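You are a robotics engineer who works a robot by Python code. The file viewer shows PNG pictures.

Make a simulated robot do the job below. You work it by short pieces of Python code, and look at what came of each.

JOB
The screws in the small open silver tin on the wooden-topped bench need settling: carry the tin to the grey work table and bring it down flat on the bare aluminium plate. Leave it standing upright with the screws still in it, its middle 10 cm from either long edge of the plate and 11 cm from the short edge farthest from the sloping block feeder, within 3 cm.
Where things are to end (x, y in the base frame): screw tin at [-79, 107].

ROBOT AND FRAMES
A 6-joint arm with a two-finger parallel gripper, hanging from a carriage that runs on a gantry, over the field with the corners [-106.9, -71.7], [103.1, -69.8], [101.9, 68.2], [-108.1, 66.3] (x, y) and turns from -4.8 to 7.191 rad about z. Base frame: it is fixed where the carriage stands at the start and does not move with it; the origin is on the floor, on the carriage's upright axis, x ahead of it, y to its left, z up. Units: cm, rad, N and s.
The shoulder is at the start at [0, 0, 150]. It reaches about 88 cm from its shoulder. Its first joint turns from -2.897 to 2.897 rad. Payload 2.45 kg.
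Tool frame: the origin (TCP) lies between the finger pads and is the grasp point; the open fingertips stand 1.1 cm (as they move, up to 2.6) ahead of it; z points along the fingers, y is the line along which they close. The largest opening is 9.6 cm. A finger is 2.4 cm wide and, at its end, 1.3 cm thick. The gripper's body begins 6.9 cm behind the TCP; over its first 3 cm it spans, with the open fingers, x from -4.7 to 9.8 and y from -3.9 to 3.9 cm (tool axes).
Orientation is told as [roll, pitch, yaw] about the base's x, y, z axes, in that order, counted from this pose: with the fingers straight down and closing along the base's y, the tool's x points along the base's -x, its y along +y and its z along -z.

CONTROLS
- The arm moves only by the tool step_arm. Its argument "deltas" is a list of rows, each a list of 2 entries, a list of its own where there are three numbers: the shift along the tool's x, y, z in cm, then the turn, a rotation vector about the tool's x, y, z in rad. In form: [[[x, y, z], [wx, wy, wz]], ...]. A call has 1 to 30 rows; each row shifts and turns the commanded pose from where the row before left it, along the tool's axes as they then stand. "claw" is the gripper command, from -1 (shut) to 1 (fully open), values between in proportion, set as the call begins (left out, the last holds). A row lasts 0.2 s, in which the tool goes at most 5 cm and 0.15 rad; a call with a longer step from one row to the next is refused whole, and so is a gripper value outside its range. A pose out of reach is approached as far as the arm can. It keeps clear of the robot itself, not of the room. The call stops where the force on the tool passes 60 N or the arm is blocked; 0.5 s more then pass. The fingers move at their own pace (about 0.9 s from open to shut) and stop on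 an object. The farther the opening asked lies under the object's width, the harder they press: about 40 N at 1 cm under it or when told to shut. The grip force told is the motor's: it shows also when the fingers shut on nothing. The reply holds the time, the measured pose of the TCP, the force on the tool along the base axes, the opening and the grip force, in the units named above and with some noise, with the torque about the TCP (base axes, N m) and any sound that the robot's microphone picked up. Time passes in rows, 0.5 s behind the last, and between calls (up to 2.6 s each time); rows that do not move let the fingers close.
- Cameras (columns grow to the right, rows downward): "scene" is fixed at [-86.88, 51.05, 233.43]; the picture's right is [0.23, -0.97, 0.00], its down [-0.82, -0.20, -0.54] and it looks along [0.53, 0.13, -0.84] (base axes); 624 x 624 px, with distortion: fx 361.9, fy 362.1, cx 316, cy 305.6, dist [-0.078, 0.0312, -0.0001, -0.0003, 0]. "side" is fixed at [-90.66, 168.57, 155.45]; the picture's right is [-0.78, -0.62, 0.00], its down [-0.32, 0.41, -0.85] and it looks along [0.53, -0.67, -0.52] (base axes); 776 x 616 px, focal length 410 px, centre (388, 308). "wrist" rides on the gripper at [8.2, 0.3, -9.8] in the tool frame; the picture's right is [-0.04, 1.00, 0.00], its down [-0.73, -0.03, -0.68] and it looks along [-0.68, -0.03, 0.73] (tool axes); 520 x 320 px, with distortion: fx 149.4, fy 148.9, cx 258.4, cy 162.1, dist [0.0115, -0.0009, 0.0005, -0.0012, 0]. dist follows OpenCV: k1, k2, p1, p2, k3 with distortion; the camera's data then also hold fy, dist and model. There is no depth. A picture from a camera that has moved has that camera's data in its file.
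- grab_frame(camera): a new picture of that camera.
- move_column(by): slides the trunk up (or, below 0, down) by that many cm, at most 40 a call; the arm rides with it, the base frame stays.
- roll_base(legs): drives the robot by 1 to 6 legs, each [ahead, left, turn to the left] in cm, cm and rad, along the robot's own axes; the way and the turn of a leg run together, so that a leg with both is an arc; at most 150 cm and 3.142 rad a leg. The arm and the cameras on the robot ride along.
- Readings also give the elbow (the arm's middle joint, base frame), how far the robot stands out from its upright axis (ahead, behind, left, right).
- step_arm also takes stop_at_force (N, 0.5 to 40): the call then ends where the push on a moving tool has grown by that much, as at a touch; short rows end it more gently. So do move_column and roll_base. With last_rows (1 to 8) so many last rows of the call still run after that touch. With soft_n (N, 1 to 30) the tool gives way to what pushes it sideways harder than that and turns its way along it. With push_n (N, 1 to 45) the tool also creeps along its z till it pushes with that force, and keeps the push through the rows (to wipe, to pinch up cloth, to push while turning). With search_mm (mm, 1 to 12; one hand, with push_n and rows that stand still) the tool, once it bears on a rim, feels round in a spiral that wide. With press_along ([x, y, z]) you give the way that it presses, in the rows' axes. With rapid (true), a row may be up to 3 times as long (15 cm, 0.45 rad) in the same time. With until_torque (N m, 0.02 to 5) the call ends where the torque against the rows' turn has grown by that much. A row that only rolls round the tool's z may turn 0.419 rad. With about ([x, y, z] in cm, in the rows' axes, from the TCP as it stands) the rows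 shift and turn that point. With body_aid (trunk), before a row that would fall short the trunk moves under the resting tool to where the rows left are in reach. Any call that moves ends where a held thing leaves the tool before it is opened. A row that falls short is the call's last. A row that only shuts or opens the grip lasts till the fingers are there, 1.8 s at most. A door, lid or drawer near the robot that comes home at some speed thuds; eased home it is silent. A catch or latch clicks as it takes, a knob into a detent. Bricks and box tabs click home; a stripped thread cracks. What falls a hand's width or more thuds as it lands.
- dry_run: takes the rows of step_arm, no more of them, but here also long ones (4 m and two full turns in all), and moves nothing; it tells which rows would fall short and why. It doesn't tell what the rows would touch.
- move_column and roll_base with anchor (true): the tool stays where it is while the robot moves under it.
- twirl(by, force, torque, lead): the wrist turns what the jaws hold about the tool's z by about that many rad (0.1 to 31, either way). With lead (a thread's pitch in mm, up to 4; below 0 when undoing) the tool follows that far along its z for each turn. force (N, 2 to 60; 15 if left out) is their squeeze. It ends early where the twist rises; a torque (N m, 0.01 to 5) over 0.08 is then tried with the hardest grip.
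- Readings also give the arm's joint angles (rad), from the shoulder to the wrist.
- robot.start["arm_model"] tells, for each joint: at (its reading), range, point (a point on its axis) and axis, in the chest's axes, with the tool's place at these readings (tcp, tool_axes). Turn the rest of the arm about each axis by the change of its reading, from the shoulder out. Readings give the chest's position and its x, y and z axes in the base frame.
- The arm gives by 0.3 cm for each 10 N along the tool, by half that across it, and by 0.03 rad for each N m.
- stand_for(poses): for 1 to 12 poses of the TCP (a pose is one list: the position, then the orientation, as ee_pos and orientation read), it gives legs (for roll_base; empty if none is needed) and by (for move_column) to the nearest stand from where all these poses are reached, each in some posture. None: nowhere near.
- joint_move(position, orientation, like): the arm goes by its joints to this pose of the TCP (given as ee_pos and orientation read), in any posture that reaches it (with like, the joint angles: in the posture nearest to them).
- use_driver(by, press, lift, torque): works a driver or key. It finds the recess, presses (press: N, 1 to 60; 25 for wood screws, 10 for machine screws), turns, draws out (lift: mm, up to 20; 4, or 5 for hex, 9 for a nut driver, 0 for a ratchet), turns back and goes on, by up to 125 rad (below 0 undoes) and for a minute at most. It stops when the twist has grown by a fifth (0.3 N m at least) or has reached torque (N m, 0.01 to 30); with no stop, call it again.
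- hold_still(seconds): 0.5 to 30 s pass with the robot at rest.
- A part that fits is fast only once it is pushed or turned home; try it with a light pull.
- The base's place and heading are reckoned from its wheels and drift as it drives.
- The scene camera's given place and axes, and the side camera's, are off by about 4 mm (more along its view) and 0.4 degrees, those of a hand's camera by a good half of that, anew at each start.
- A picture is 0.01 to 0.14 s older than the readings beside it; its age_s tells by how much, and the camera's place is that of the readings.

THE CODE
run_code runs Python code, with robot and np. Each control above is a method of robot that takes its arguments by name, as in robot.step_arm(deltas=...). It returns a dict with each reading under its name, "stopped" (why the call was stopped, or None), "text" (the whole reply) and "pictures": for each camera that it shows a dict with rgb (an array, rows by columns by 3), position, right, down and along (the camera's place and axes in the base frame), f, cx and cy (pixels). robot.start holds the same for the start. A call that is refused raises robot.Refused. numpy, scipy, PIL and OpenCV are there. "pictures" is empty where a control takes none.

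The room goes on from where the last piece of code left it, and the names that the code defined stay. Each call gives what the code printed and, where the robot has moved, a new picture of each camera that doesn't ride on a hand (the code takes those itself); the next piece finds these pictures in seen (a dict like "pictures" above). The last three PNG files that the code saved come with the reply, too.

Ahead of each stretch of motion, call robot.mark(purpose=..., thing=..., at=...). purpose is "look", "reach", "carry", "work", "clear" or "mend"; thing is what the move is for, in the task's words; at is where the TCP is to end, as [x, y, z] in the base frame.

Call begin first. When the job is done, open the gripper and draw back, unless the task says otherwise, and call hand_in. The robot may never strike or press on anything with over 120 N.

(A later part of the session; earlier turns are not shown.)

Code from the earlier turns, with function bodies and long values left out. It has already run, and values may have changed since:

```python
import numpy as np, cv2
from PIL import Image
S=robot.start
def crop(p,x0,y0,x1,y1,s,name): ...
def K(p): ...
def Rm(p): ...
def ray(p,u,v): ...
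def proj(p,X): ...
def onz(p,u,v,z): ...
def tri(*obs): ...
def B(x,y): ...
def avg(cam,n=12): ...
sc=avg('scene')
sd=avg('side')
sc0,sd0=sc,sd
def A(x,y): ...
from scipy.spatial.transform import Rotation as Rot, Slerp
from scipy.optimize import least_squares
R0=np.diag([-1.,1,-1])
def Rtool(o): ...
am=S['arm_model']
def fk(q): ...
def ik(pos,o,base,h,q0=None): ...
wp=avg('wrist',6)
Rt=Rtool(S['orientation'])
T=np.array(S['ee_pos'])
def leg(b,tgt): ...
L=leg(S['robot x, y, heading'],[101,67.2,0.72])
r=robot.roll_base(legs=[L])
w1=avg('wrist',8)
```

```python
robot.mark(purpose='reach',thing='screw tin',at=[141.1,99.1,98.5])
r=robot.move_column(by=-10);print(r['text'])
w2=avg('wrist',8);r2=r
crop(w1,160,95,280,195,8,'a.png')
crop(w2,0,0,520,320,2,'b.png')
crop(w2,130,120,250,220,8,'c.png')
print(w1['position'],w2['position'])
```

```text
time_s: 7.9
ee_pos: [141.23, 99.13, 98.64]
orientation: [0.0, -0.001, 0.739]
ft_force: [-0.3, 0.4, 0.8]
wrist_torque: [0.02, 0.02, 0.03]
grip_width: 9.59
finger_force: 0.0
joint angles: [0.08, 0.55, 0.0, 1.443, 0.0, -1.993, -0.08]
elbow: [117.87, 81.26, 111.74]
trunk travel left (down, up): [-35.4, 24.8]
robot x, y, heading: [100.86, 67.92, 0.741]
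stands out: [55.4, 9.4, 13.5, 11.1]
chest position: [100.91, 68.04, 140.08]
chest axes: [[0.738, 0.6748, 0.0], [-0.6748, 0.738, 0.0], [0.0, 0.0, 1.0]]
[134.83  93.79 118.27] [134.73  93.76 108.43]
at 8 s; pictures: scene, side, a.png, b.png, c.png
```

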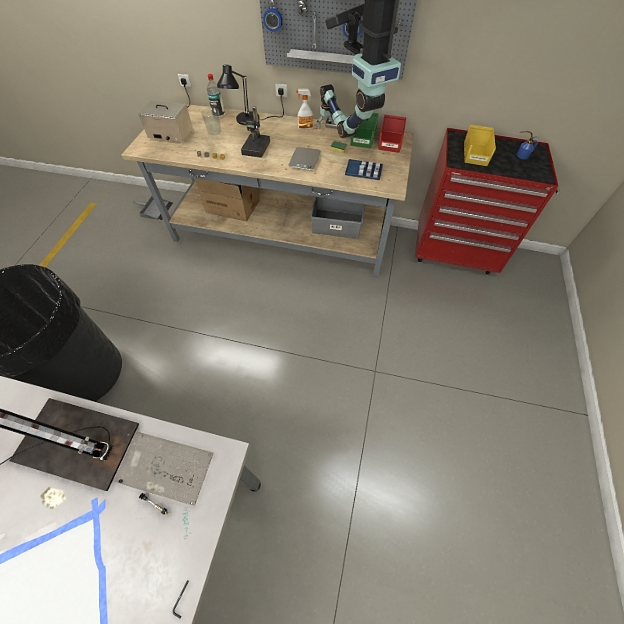

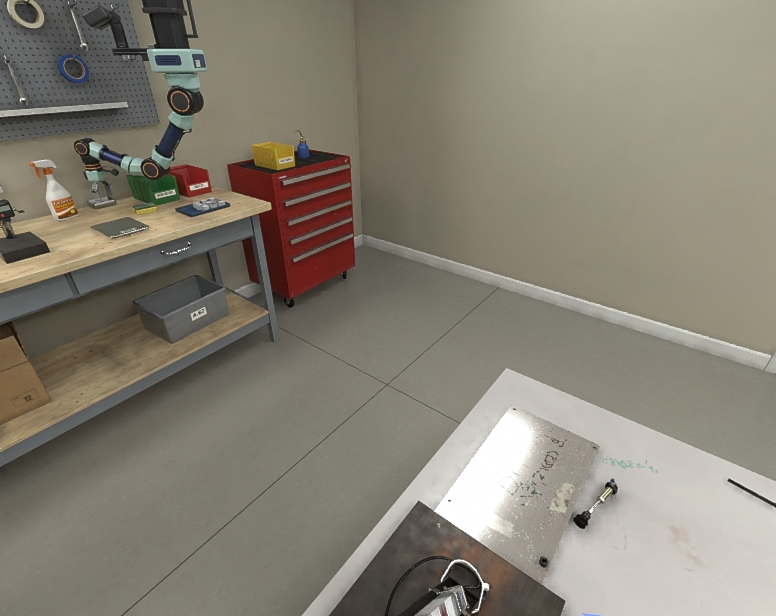

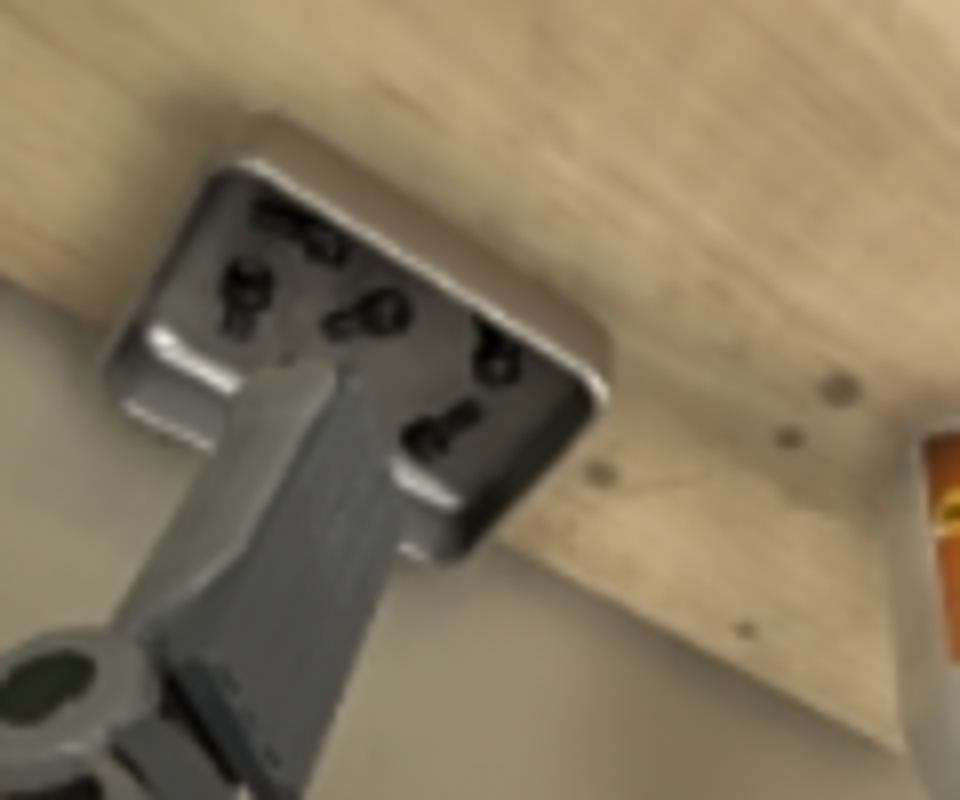

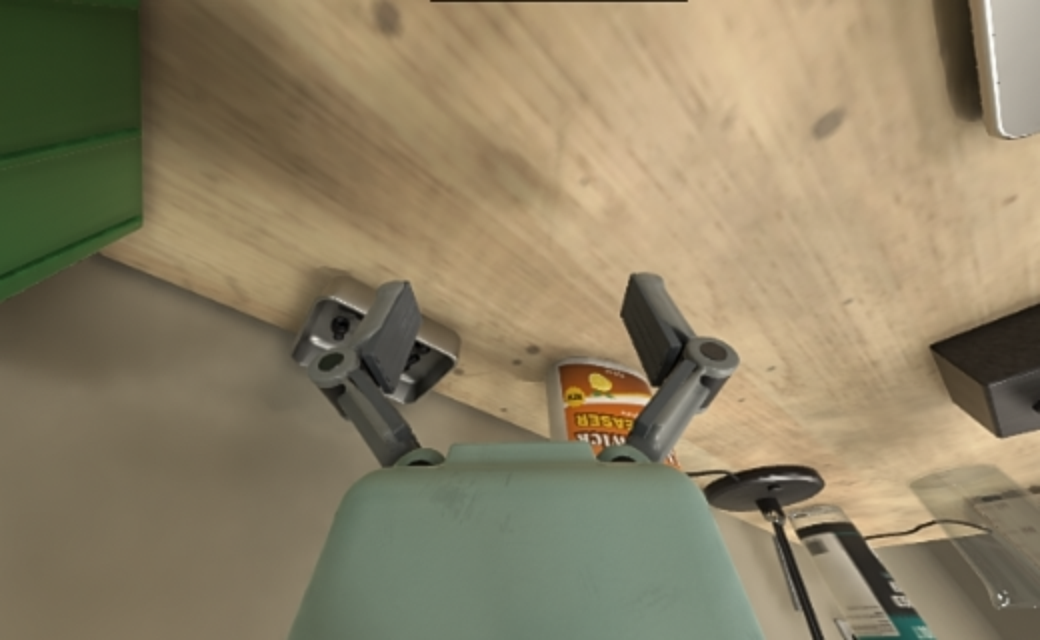

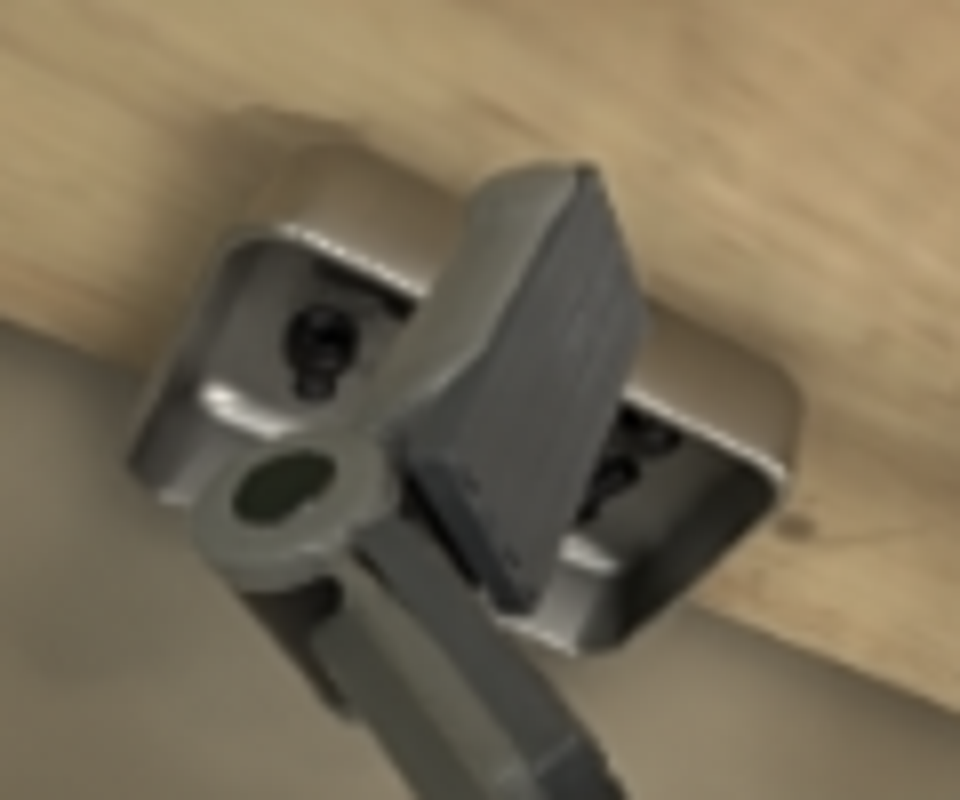

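```python
def A(x,y): return (w1,160+(x+.5)/8-.5,95+(y+.5)/8-.5)
def B(x,y): return (w2,130+(x+.5)/8-.5,120+(y+.5)/8-.5)
def H(p,x,y): return (p,(x+.5)/2-.5,(y+.5)/2-.5)
print('knot',tri(A(599,473),B(795,525)),tri(H(w1,434,28),H(w2,387,18)),tri(H(w1,730,100),H(w2,828,123)),tri(H(w1,529,287),H(w2,532,350)))
print('rim',tri(A(250,163),B(287,230)),tri(A(603,392),B(783,475)),tri(A(412,550),B(565,648)),tri(A(128,405),B(165,497)))
def ortho(p,x0,x1,y0,y1,z,s,grid=1):
    xs=np.arange(x0,x1,1/s);ys=np.arange(y1,y0,-1/s)
    X,Y=np.meshgrid(xs,ys);uv=proj(p,np.c_[X.ravel(),Y.ravel(),np.full(X.size,z)]).astype(np.float32).reshape(*X.shape,2)
    im=cv2.remap(p['rgb'],uv[...,0],uv[...,1],cv2.INTER_CUBIC);ov=im.copy()
    for x in np.arange(np.ceil(x0),x1,grid):
        c=int(round((x-x0)*s));cv2.line(ov,(c,0),(c,im.shape[0]),(0,255,255),1)
    for y in np.arange(np.ceil(y0),y1,grid):
        c=int(round((y1-y)*s));cv2.line(ov,(0,c),(im.shape[1],c),(0,255,255),1)
    im=cv2.addWeighted(im,.75,ov,.25,0)
    for x in np.arange(np.ceil(x0),x1,grid*2): cv2.putText(im,'%d'%x,(int((x-x0)*s),12),0,.4,(255,255,0),1)
    for y in np.arange(np.ceil(y0),y1,grid*2): cv2.putText(im,'%d'%y,(0,int((y1-y)*s)),0,.4,(255,255,0),1)
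    return im
Image.fromarray(np.hstack([ortho(w,148,166,88,106,93,35) for w in(w1,w2)])).save('a.png')
Image.fromarray(np.hstack([ortho(w,146,170,82,112,90,26) for w in(w1,w2)])).save('b.png')
crop(sc0,380,110,450,260,7,'c.png')
```

```text
knot (array([156.9 , 104.62,  89.41]), [0.06, 0.06]) (array([137.64,  89.02,  90.21]), [0.04, 0.04]) (array([126.5 , 108.25,  89.47]), [0.1, 0.1]) (array([149.6 , 108.07,  89.63]), [0.04, 0.04])
rim (array([151.93,  92.25,  92.6 ]), [0.03, 0.03]) (array([152.4 , 102.02,  92.17]), [0.02, 0.02]) (array([160.08, 100.9 ,  92.93]), [0.18, 0.18]) (array([160.34,  92.59,  92.75]), [0.01, 0.01])
at 8 s; pictures: a.png, b.png, c.png
```

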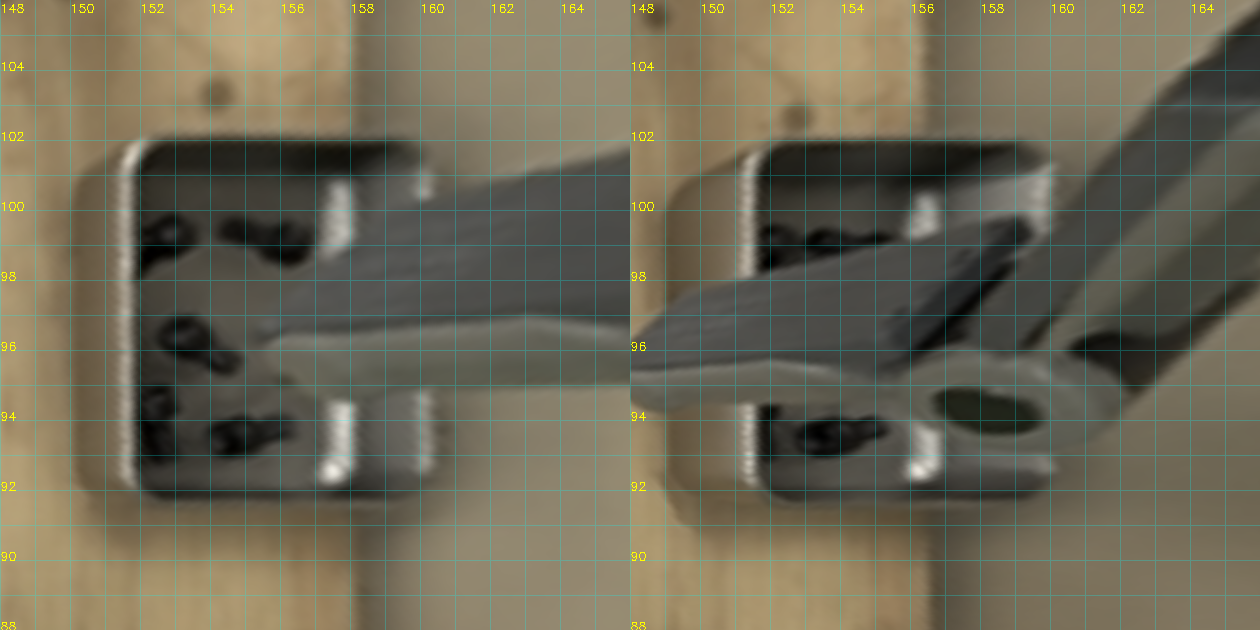

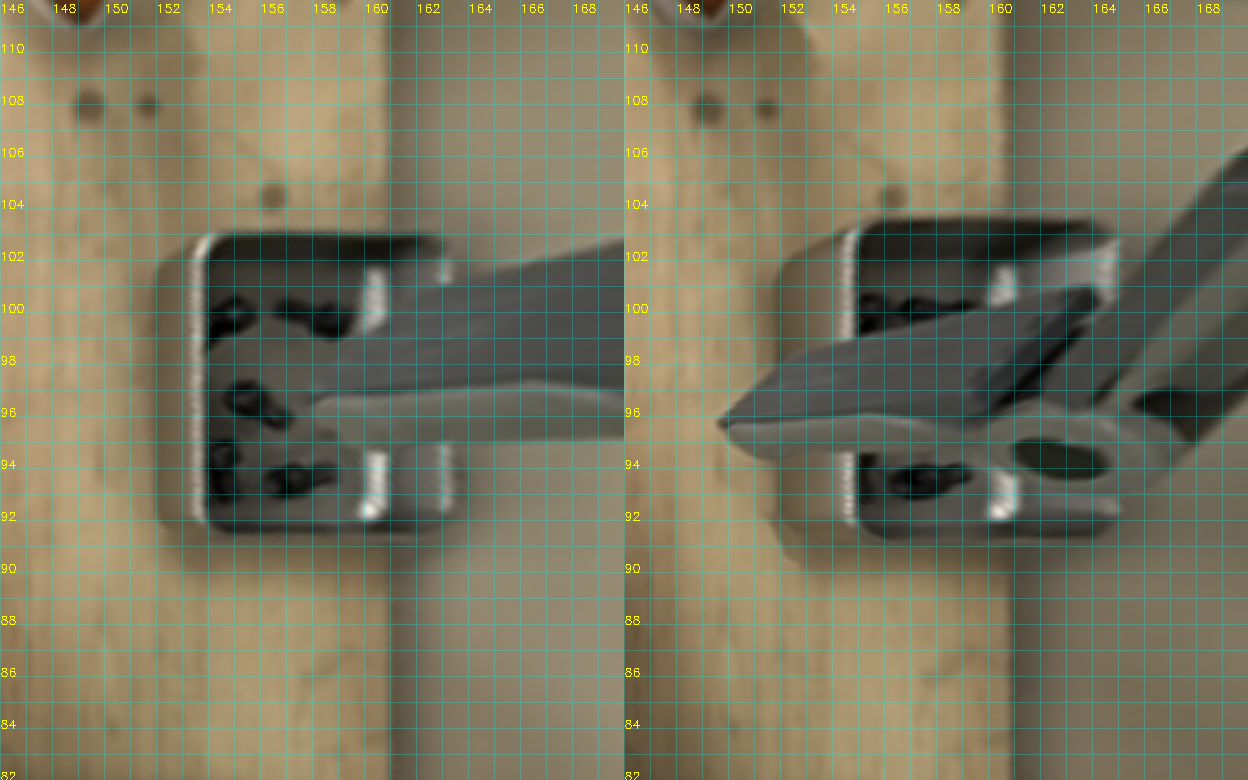

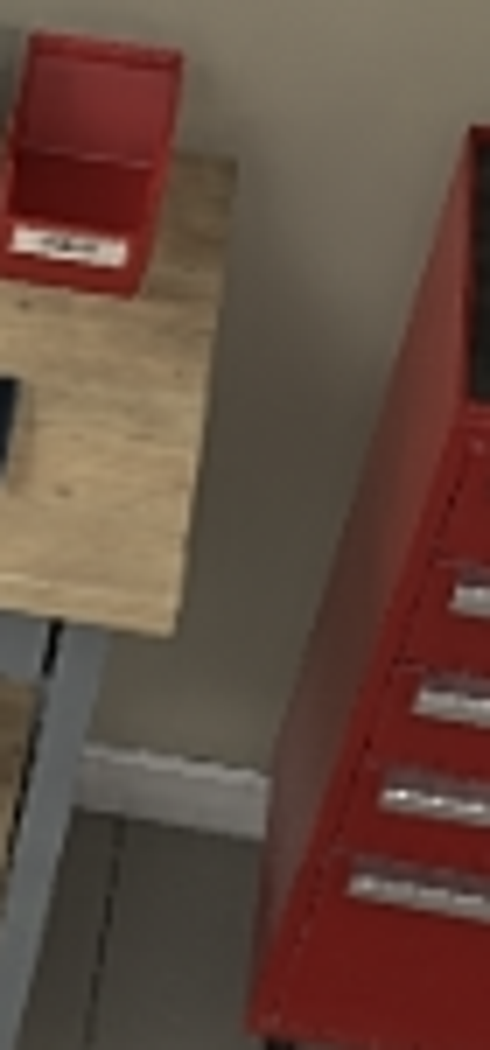

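```python
def rows_to(cur,pts,o,n,ease=True):
    p0=np.array(cur['ee_pos'],float);Ra=Rtool(cur['orientation']);Rb=Rtool(o)
    ctrl=[p0]+[np.array(p,float) for p in pts]
    def bez(t):
        c=list(ctrl)
        while len(c)>1: c=[(1-t)*a+t*b for a,b in zip(c,c[1:])]
        return c[0]
    rv=Rot.from_matrix(Ra.T@Rb).as_rotvec();rows=[];pp=p0;Rp=Ra
    for i in range(1,n+1):
        t=i/n
        if ease: t=.25*t+.75*t*t*(3-2*t)
        p=bez(t);Rn=Ra@Rot.from_rotvec(rv*t).as_matrix()
        rows.append([(Rp.T@(p-pp)).tolist(),Rot.from_matrix(Rp.T@Rn).as_rotvec().tolist()]);pp=p;Rp=Rn
    return rows
rows=rows_to(r,[[151.7,96.9,98.3]],[0,0,np.pi/2],9)
d=robot.dry_run(deltas=rows+[[[0,0,5.3],[0,0,0]]]);print(d['text'])
print(ik([151.7,96.9,93],[0,0,1.57],r['robot x, y, heading'],140))
```

```text
every row is in reach
(array([ 0.223,  0.805,  0.   ,  0.789, -0.   , -1.594, -1.052]), 0.0, array([125.2,  81.8, 118.1]))
at 8 s; pictures: scene, side
```

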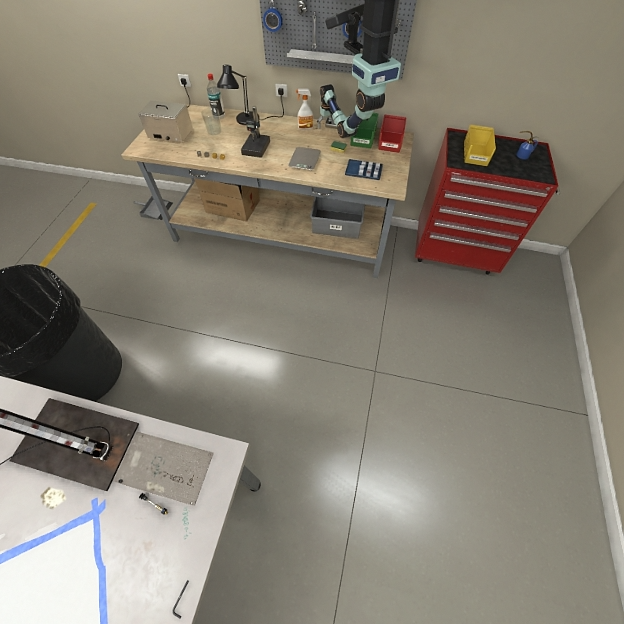

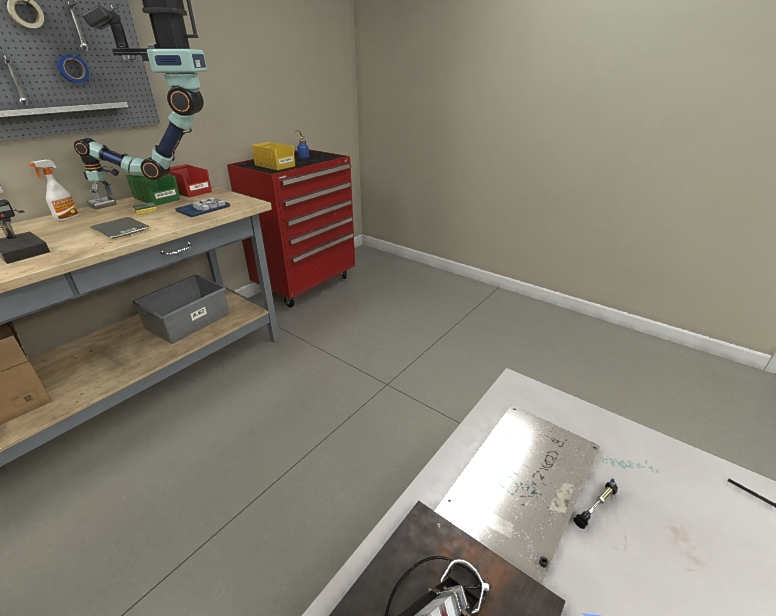

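```python
robot.mark(purpose='reach',thing='screw tin',at=[151.7,96.9,98.3])
r=robot.step_arm(deltas=rows,claw=-0.65);print(r['text'])
w3=avg('wrist',8);r3=r
crop(w3,0,0,520,320,2,'a.png')
crop(w3,140,50,320,200,6,'b.png')
Image.fromarray(np.hstack([ortho(w3,148,166,88,106,z,35) for z in(92.7,90.7)])).save('c.png')
```

```text
time_s: 10.0
ee_pos: [151.46, 96.82, 98.34]
orientation: [0.006, 0.002, 1.572]
ft_force: [-0.1, 0.1, -0.4]
wrist_torque: [-0.01, 0.03, 0.02]
grip_width: 1.63
finger_force: 0.2
joint angles: [0.223, 0.794, 0.0, 0.984, 0.002, -1.784, -1.054]
elbow: [124.96, 81.81, 117.76]
joints allow a turn about the tool's z of: [4.014, -1.92]
trunk travel left (down, up): [-35.4, 24.8]
robot x, y, heading: [100.86, 67.92, 0.741]
stands out: [61.4, 9.4, 13.5, 21.4]
chest position: [100.92, 68.04, 140.08]
chest axes: [[0.738, 0.6748, 0.0001], [-0.6748, 0.738, 0.0], [-0.0001, 0.0, 1.0]]
at 10 s; pictures: scene, side, a.png, b.png, c.png
```

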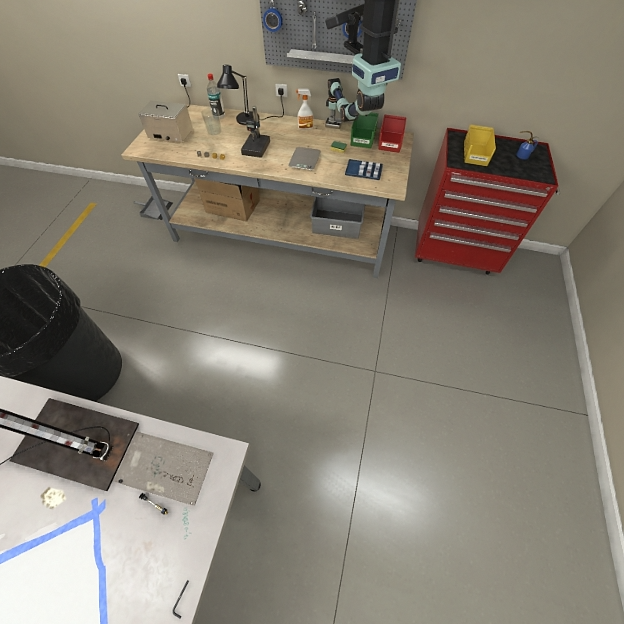

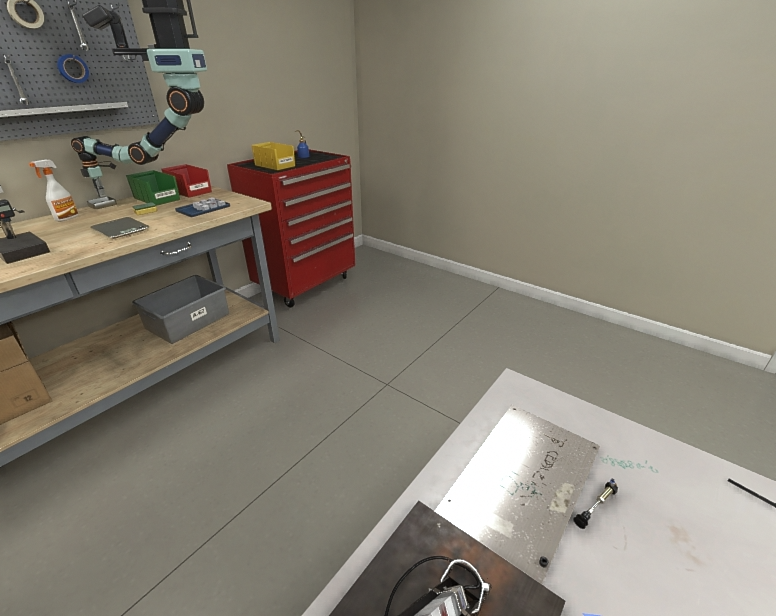

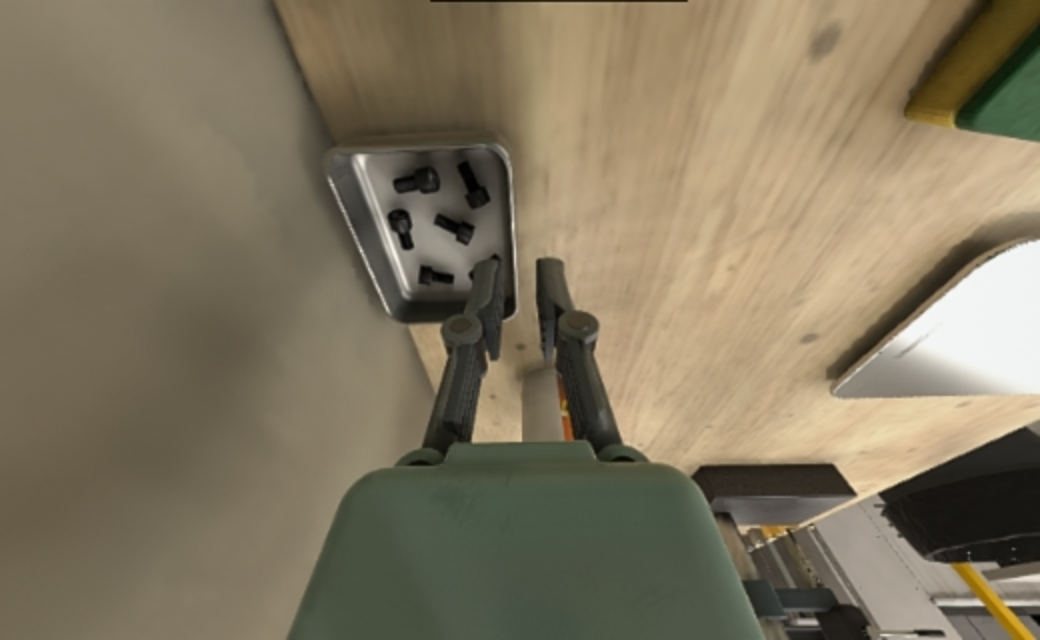

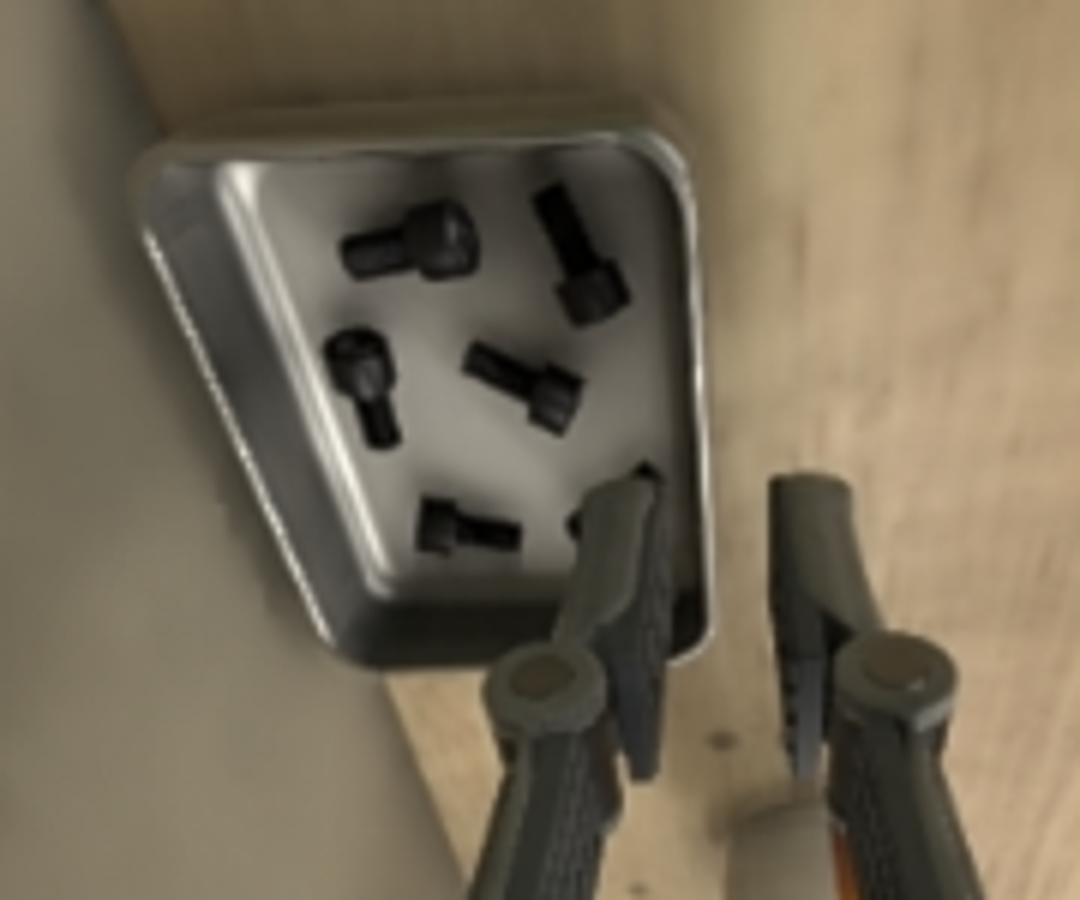

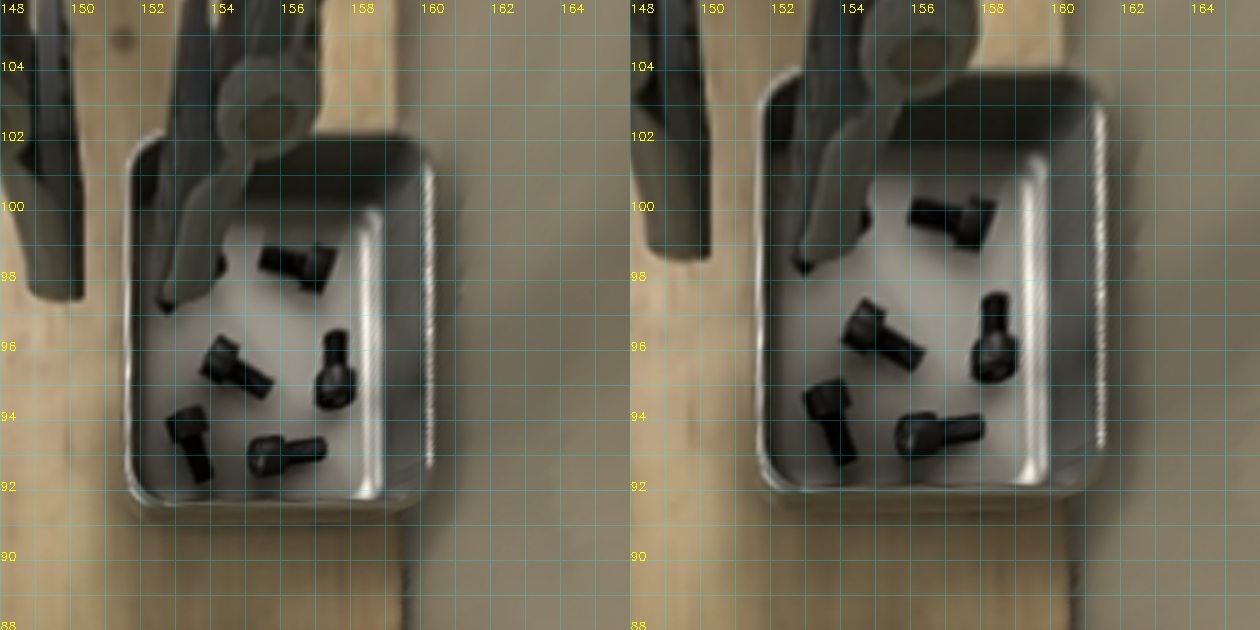

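```python
def C(x,y): return (w3,140+(x+.5)/6-.5,50+(y+.5)/6-.5)
print('knot',tri(A(599,473),B(795,525),C(722,741)),tri(H(w1,434,28),H(w2,387,18),H(w3,824,41)))
def intool(p,cur,u,v,ax=0,val=1.2):
    Rt=Rtool(cur['orientation']);o,d=ray(p,u,v);o=Rt.T@(o-np.array(cur['ee_pos']));d=Rt.T@d
    return (o+d*(val-o[ax])/d[ax]).round(2)
print(intool(w3,r3,*C(772,476)[1:]),intool(w3,r3,*C(655,478)[1:]))
tg=[151.6,96.75,93.25]
robot.mark(purpose='reach',thing='screw tin',at=tg)
r=robot.step_arm(deltas=rows_to(r,[tg],[0,0,np.pi/2],5,ease=False),stop_at_force=6);print(r['text'])
w4=avg('wrist',8);r4=r
crop(w4,130,70,330,230,5,'b.png')
```

```text
knot (array([151.65, 102.16,  94.96]), [0.83, 0.86, 0.28]) (array([137.68,  88.91,  89.85]), [0.07, 0.02, 0.06])
[1.2  0.94 2.52] [ 1.2  -0.86  2.58]
time_s: 12.5
ee_pos: [151.69, 96.84, 93.0]
orientation: [-0.004, 0.0, 1.57]
ft_force: [-1.1, -0.7, 0.1]
wrist_torque: [0.0, -0.03, -0.05]
grip_width: 1.63
finger_force: 0.1
joint angles: [0.223, 0.792, 0.0, 0.819, -0.002, -1.609, -1.052]
elbow: [124.86, 81.68, 118.09]
joints allow a turn about the tool's z of: [4.014, -1.92]
trunk travel left (down, up): [-35.4, 24.8]
robot x, y, heading: [100.86, 67.92, 0.741]
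stands out: [61.4, 9.4, 13.5, 21.4]
chest position: [100.91, 68.04, 140.08]
chest axes: [[0.738, 0.6748, 0.0], [-0.6748, 0.738, 0.0], [0.0, 0.0, 1.0]]
at 13 s; pictures: scene, side, b.png
```

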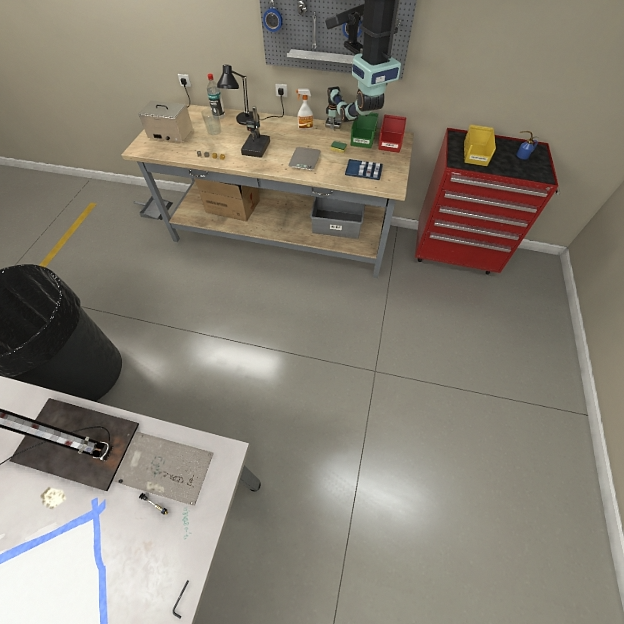

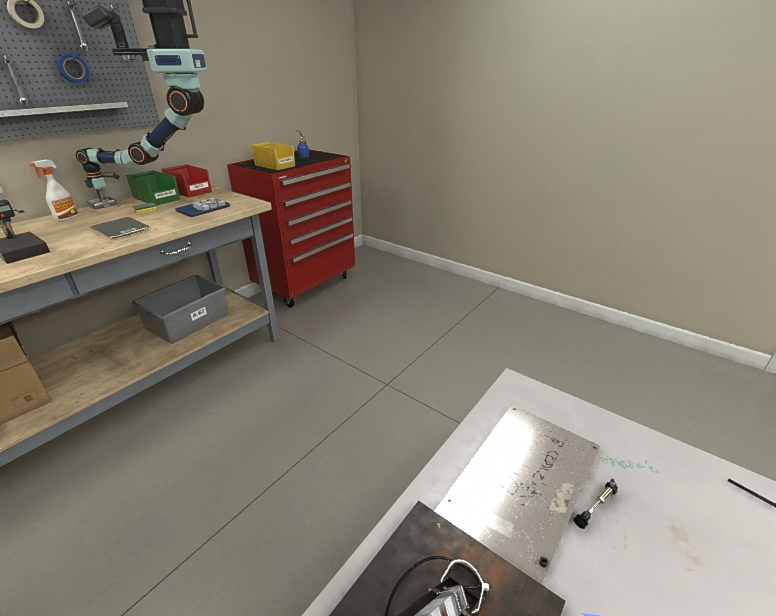

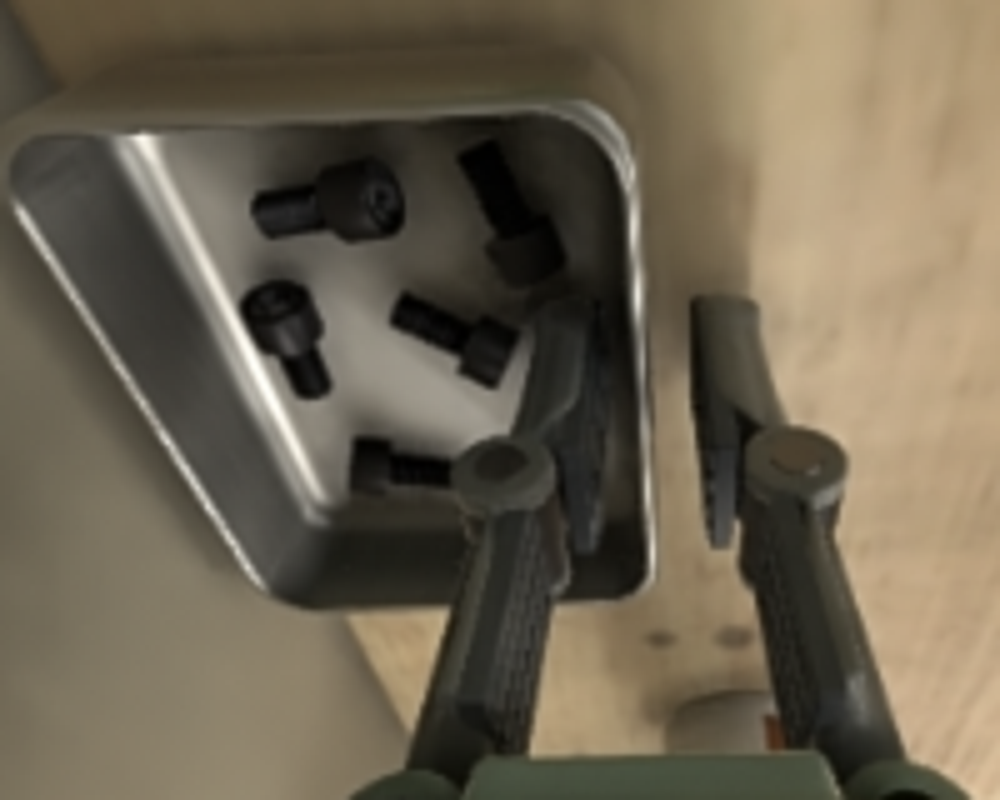

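```python
robot.mark(purpose='reach',thing='screw tin',at=r['ee_pos'])
r=robot.step_arm(deltas=[[[0,0,0],[0,0,0]]],claw=-1);print(r['text'])
w5=avg('wrist',8);r5=r
crop(w5,120,70,320,230,5,'b.png')
```

```text
time_s: 13.4
ee_pos: [151.7, 96.84, 93.0]
orientation: [-0.004, 0.0, 1.57]
ft_force: [-0.1, 1.2, 0.7]
mean force: [-0.01, -0.15, -0.17]
wrist_torque: [0.0, 0.02, 0.0]
grip_width: 0.31
finger_force: 36.5
joint angles: [0.223, 0.792, 0.0, 0.819, -0.002, -1.609, -1.052]
elbow: [124.86, 81.68, 118.09]
joints allow a turn about the tool's z of: [4.014, -1.92]
trunk travel left (down, up): [-35.4, 24.8]
robot x, y, heading: [100.86, 67.92, 0.741]
stands out: [61.4, 9.4, 13.5, 21.4]
chest position: [100.91, 68.04, 140.08]
chest axes: [[0.738, 0.6748, 0.0], [-0.6748, 0.738, 0.0], [0.0, 0.0, 1.0]]
at 13 s; pictures: scene, side, b.png
```

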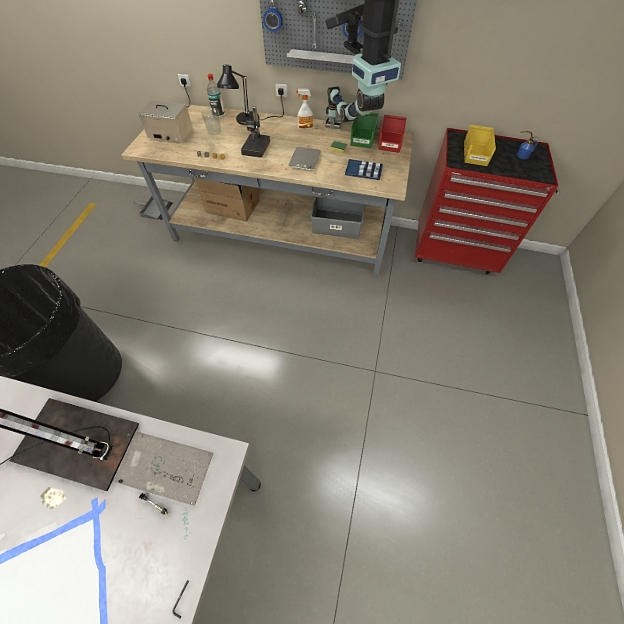

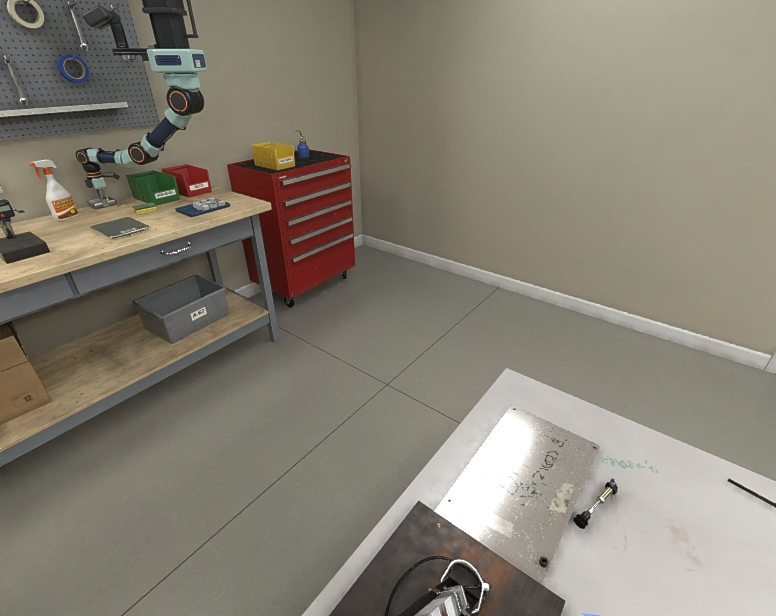

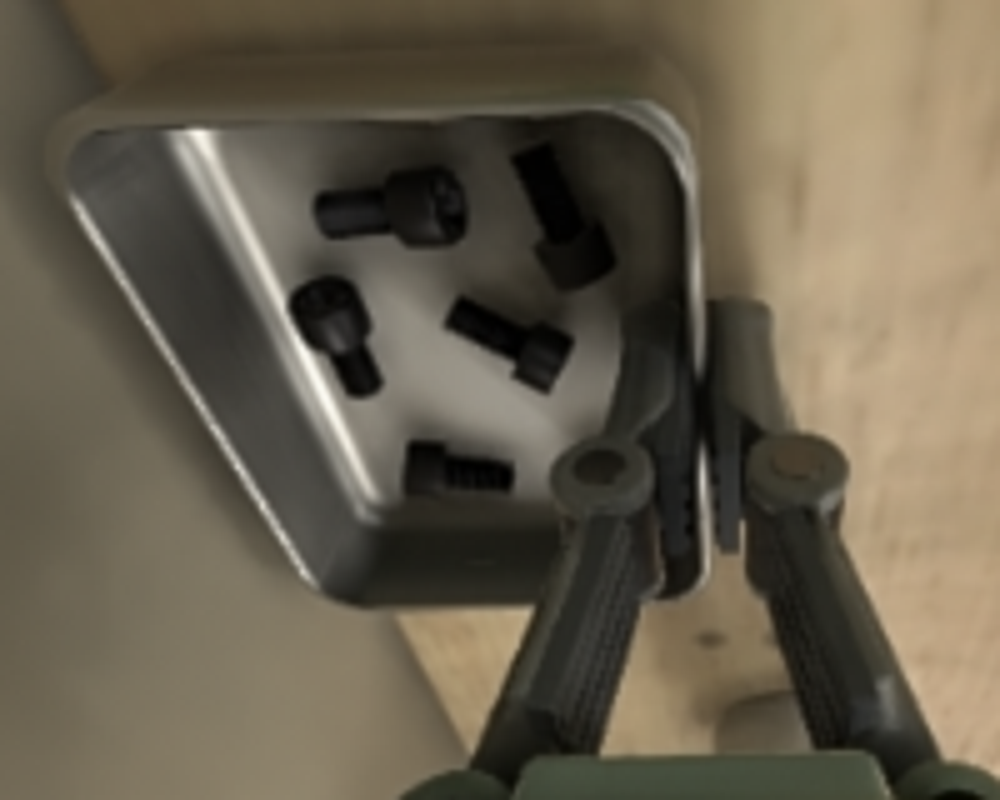

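```python
tg=[149,96.5,102]
robot.mark(purpose='carry',thing='screw tin',at=tg)
r=robot.step_arm(deltas=rows_to(r,[[151.6,96.84,99],tg],[0,0,np.pi/2],7));print(r['text'])
w6=avg('wrist',8);r6=r
crop(w6,120,70,320,230,5,'b.png')
crop(avg('side',4),30,100,250,260,5,'a.png')
```

```text
time_s: 15.2
ee_pos: [148.94, 96.63, 102.17]
orientation: [-0.002, 0.0, 1.57]
ft_force: [0.2, -0.7, -1.9]
wrist_torque: [-0.01, 0.05, 0.02]
grip_width: 0.31
finger_force: 37.1
joint angles: [0.202, 0.731, 0.0, 1.232, -0.002, -1.962, -1.031]
elbow: [123.62, 81.83, 116.05]
joints allow a turn about the tool's z of: [4.014, -1.92]
trunk travel left (down, up): [-35.4, 24.8]
robot x, y, heading: [100.86, 67.92, 0.741]
stands out: [59.2, 9.4, 13.5, 19.7]
chest position: [100.9, 68.04, 140.08]
chest axes: [[0.738, 0.6748, -0.0001], [-0.6748, 0.738, 0.0], [0.0001, 0.0, 1.0]]
at 15 s; pictures: scene, side, b.png, a.png
```

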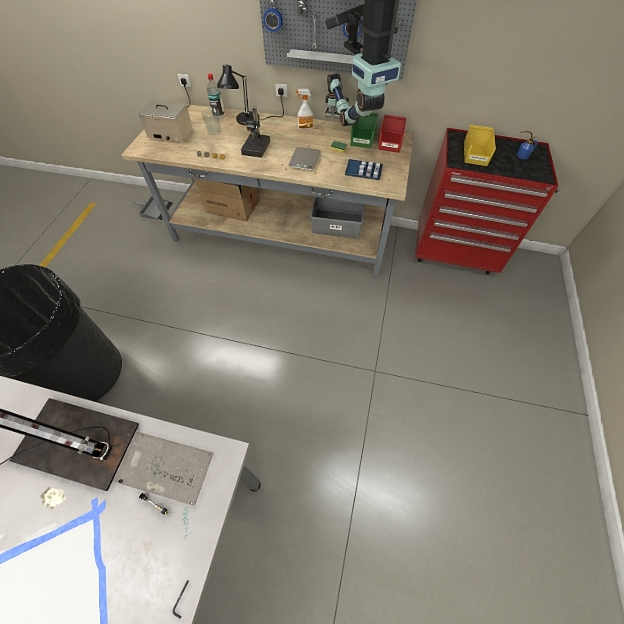

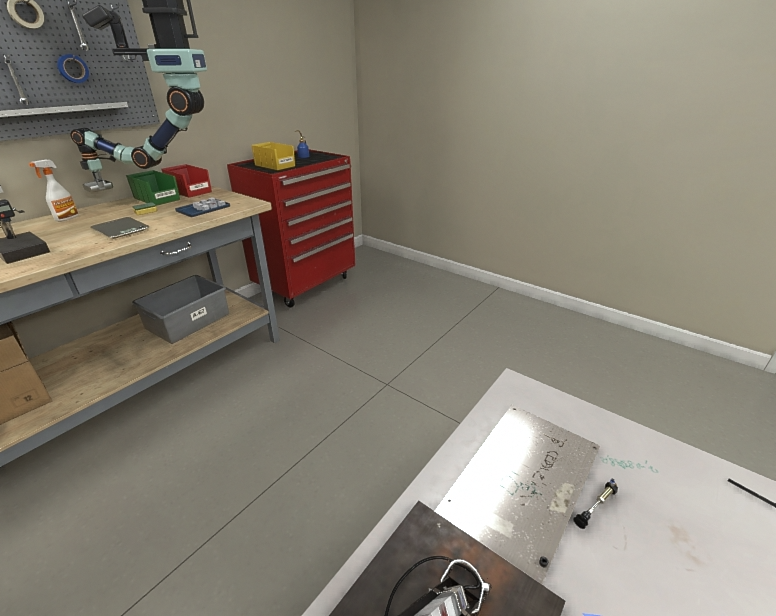

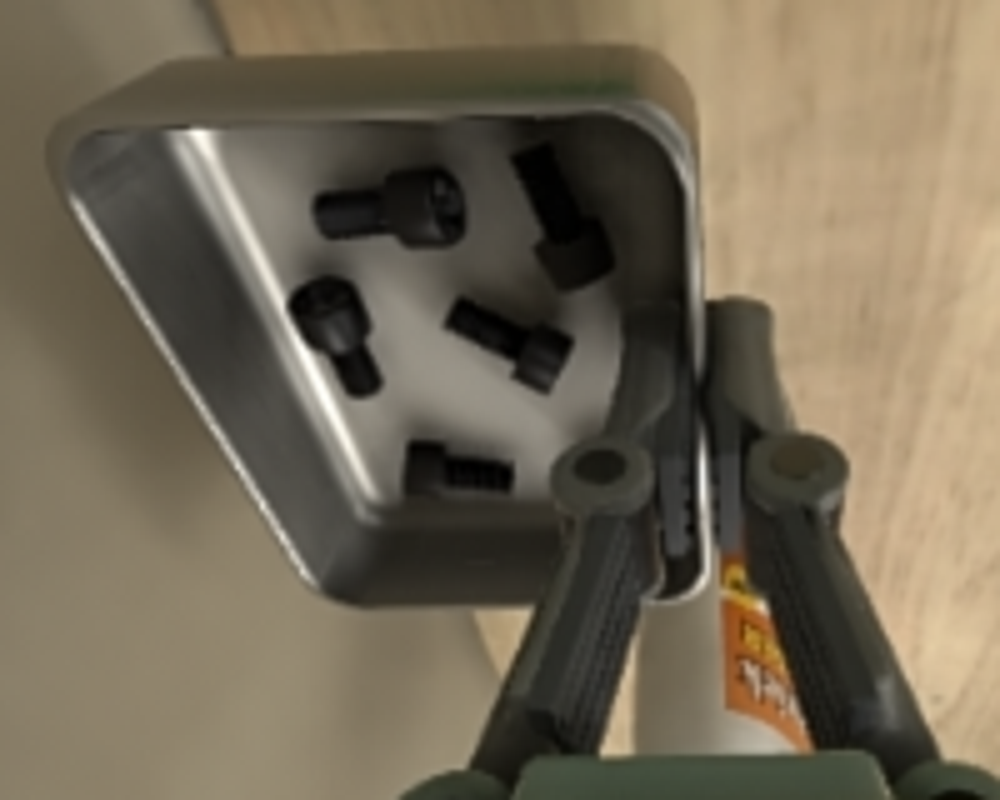

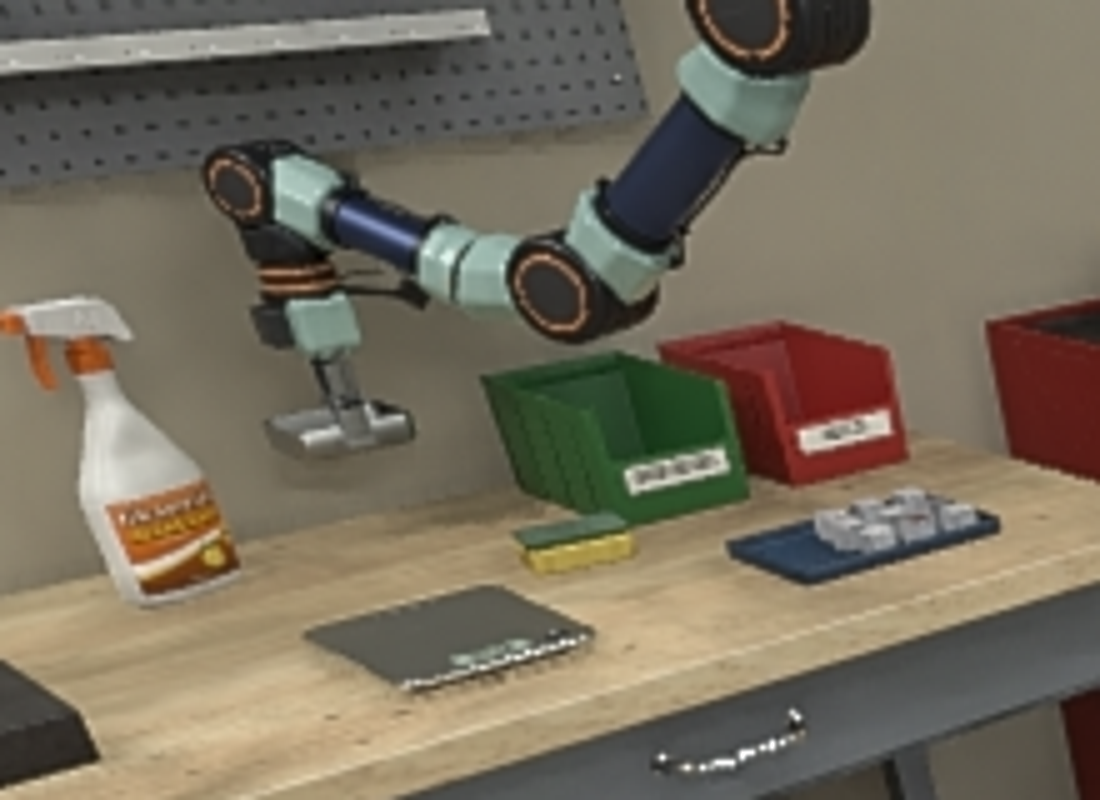

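```python
b=r['robot x, y, heading'];L=leg(b,[-51,62.5,b[2]]);print(L)
robot.mark(purpose='carry',thing='screw tin',at=[r['ee_pos'][0]-51-b[0],r['ee_pos'][1]+62.5-b[1],102.2])
r=robot.roll_base(legs=[L]);print(r['text'])
w7=avg('wrist',8);r7=r
crop(w7,0,0,520,320,2,'a.png')
crop(w7,120,70,320,230,5,'b.png')
```

```text
[-115.70002306419431, 98.51061193061848, 0.0]
Traceback (most recent call last):
  File "code14", line 4, in <module>
    r=robot.roll_base(legs=[L]);print(r['text'])
Refused: leg 1 is longer than a leg can be; nothing moved
at 15 s; pictures: scene, side
```

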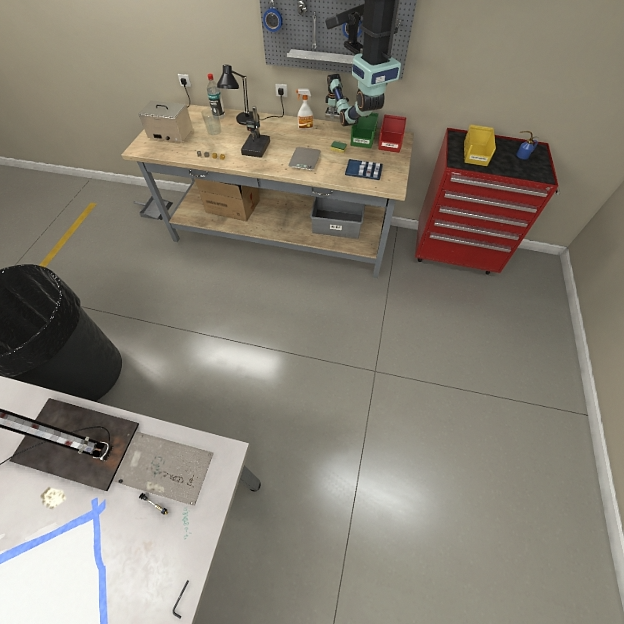

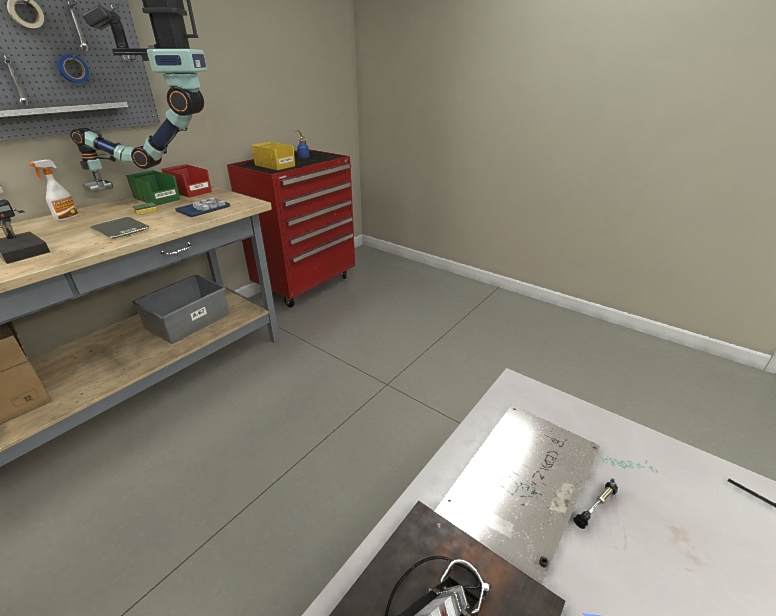

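```python
L=leg(b,[-48.8,63.5,b[2]]);print(L, ik([-83.6,107,90],[0,0,1.57],[-48.8,63.5,b[2]],140,[-1.5,.7,0,1,0,-1.7,.7]))
robot.mark(purpose='carry',thing='screw tin',at=[r['ee_pos'][0]-48.8-b[0],r['ee_pos'][1]+63.5-b[1],102.2])
r=robot.roll_base(legs=[L]);print(r['text'])
w7=avg('wrist',8);r7=r
crop(w7,0,0,520,320,2,'a.png')
crop(w7,120,70,320,230,5,'b.png')
```

```text
[-113.40185043754302, 97.76334853789085, 0.0] (array([-1.504,  0.685,  0.   ,  0.916, -0.   , -1.601,  0.675]), 0.0, array([-64.6,  83.2, 114.9]))
time_s: 22.7
ee_pos: [0.6, 90.6, 102.29]
orientation: [-0.002, 0.0, 1.57]
ft_force: [0.4, 0.1, -0.5]
wrist_torque: [-0.01, 0.07, 0.0]
grip_width: 0.31
finger_force: 36.9
joint angles: [0.204, 0.731, 0.0, 1.234, -0.002, -1.963, -1.033]
elbow: [-24.53, 75.78, 116.29]
trunk travel left (down, up): [-35.3, 24.9]
robot x, y, heading: [-47.29, 62.26, 0.74]
stands out: [59.2, 9.4, 13.5, 19.8]
chest position: [-47.5, 62.05, 139.86]
chest axes: [[0.7375, 0.6754, 0.0], [-0.6754, 0.7375, 0.0], [0.0, 0.0, 1.0]]
at 23 s; pictures: scene, side, a.png, b.png
```

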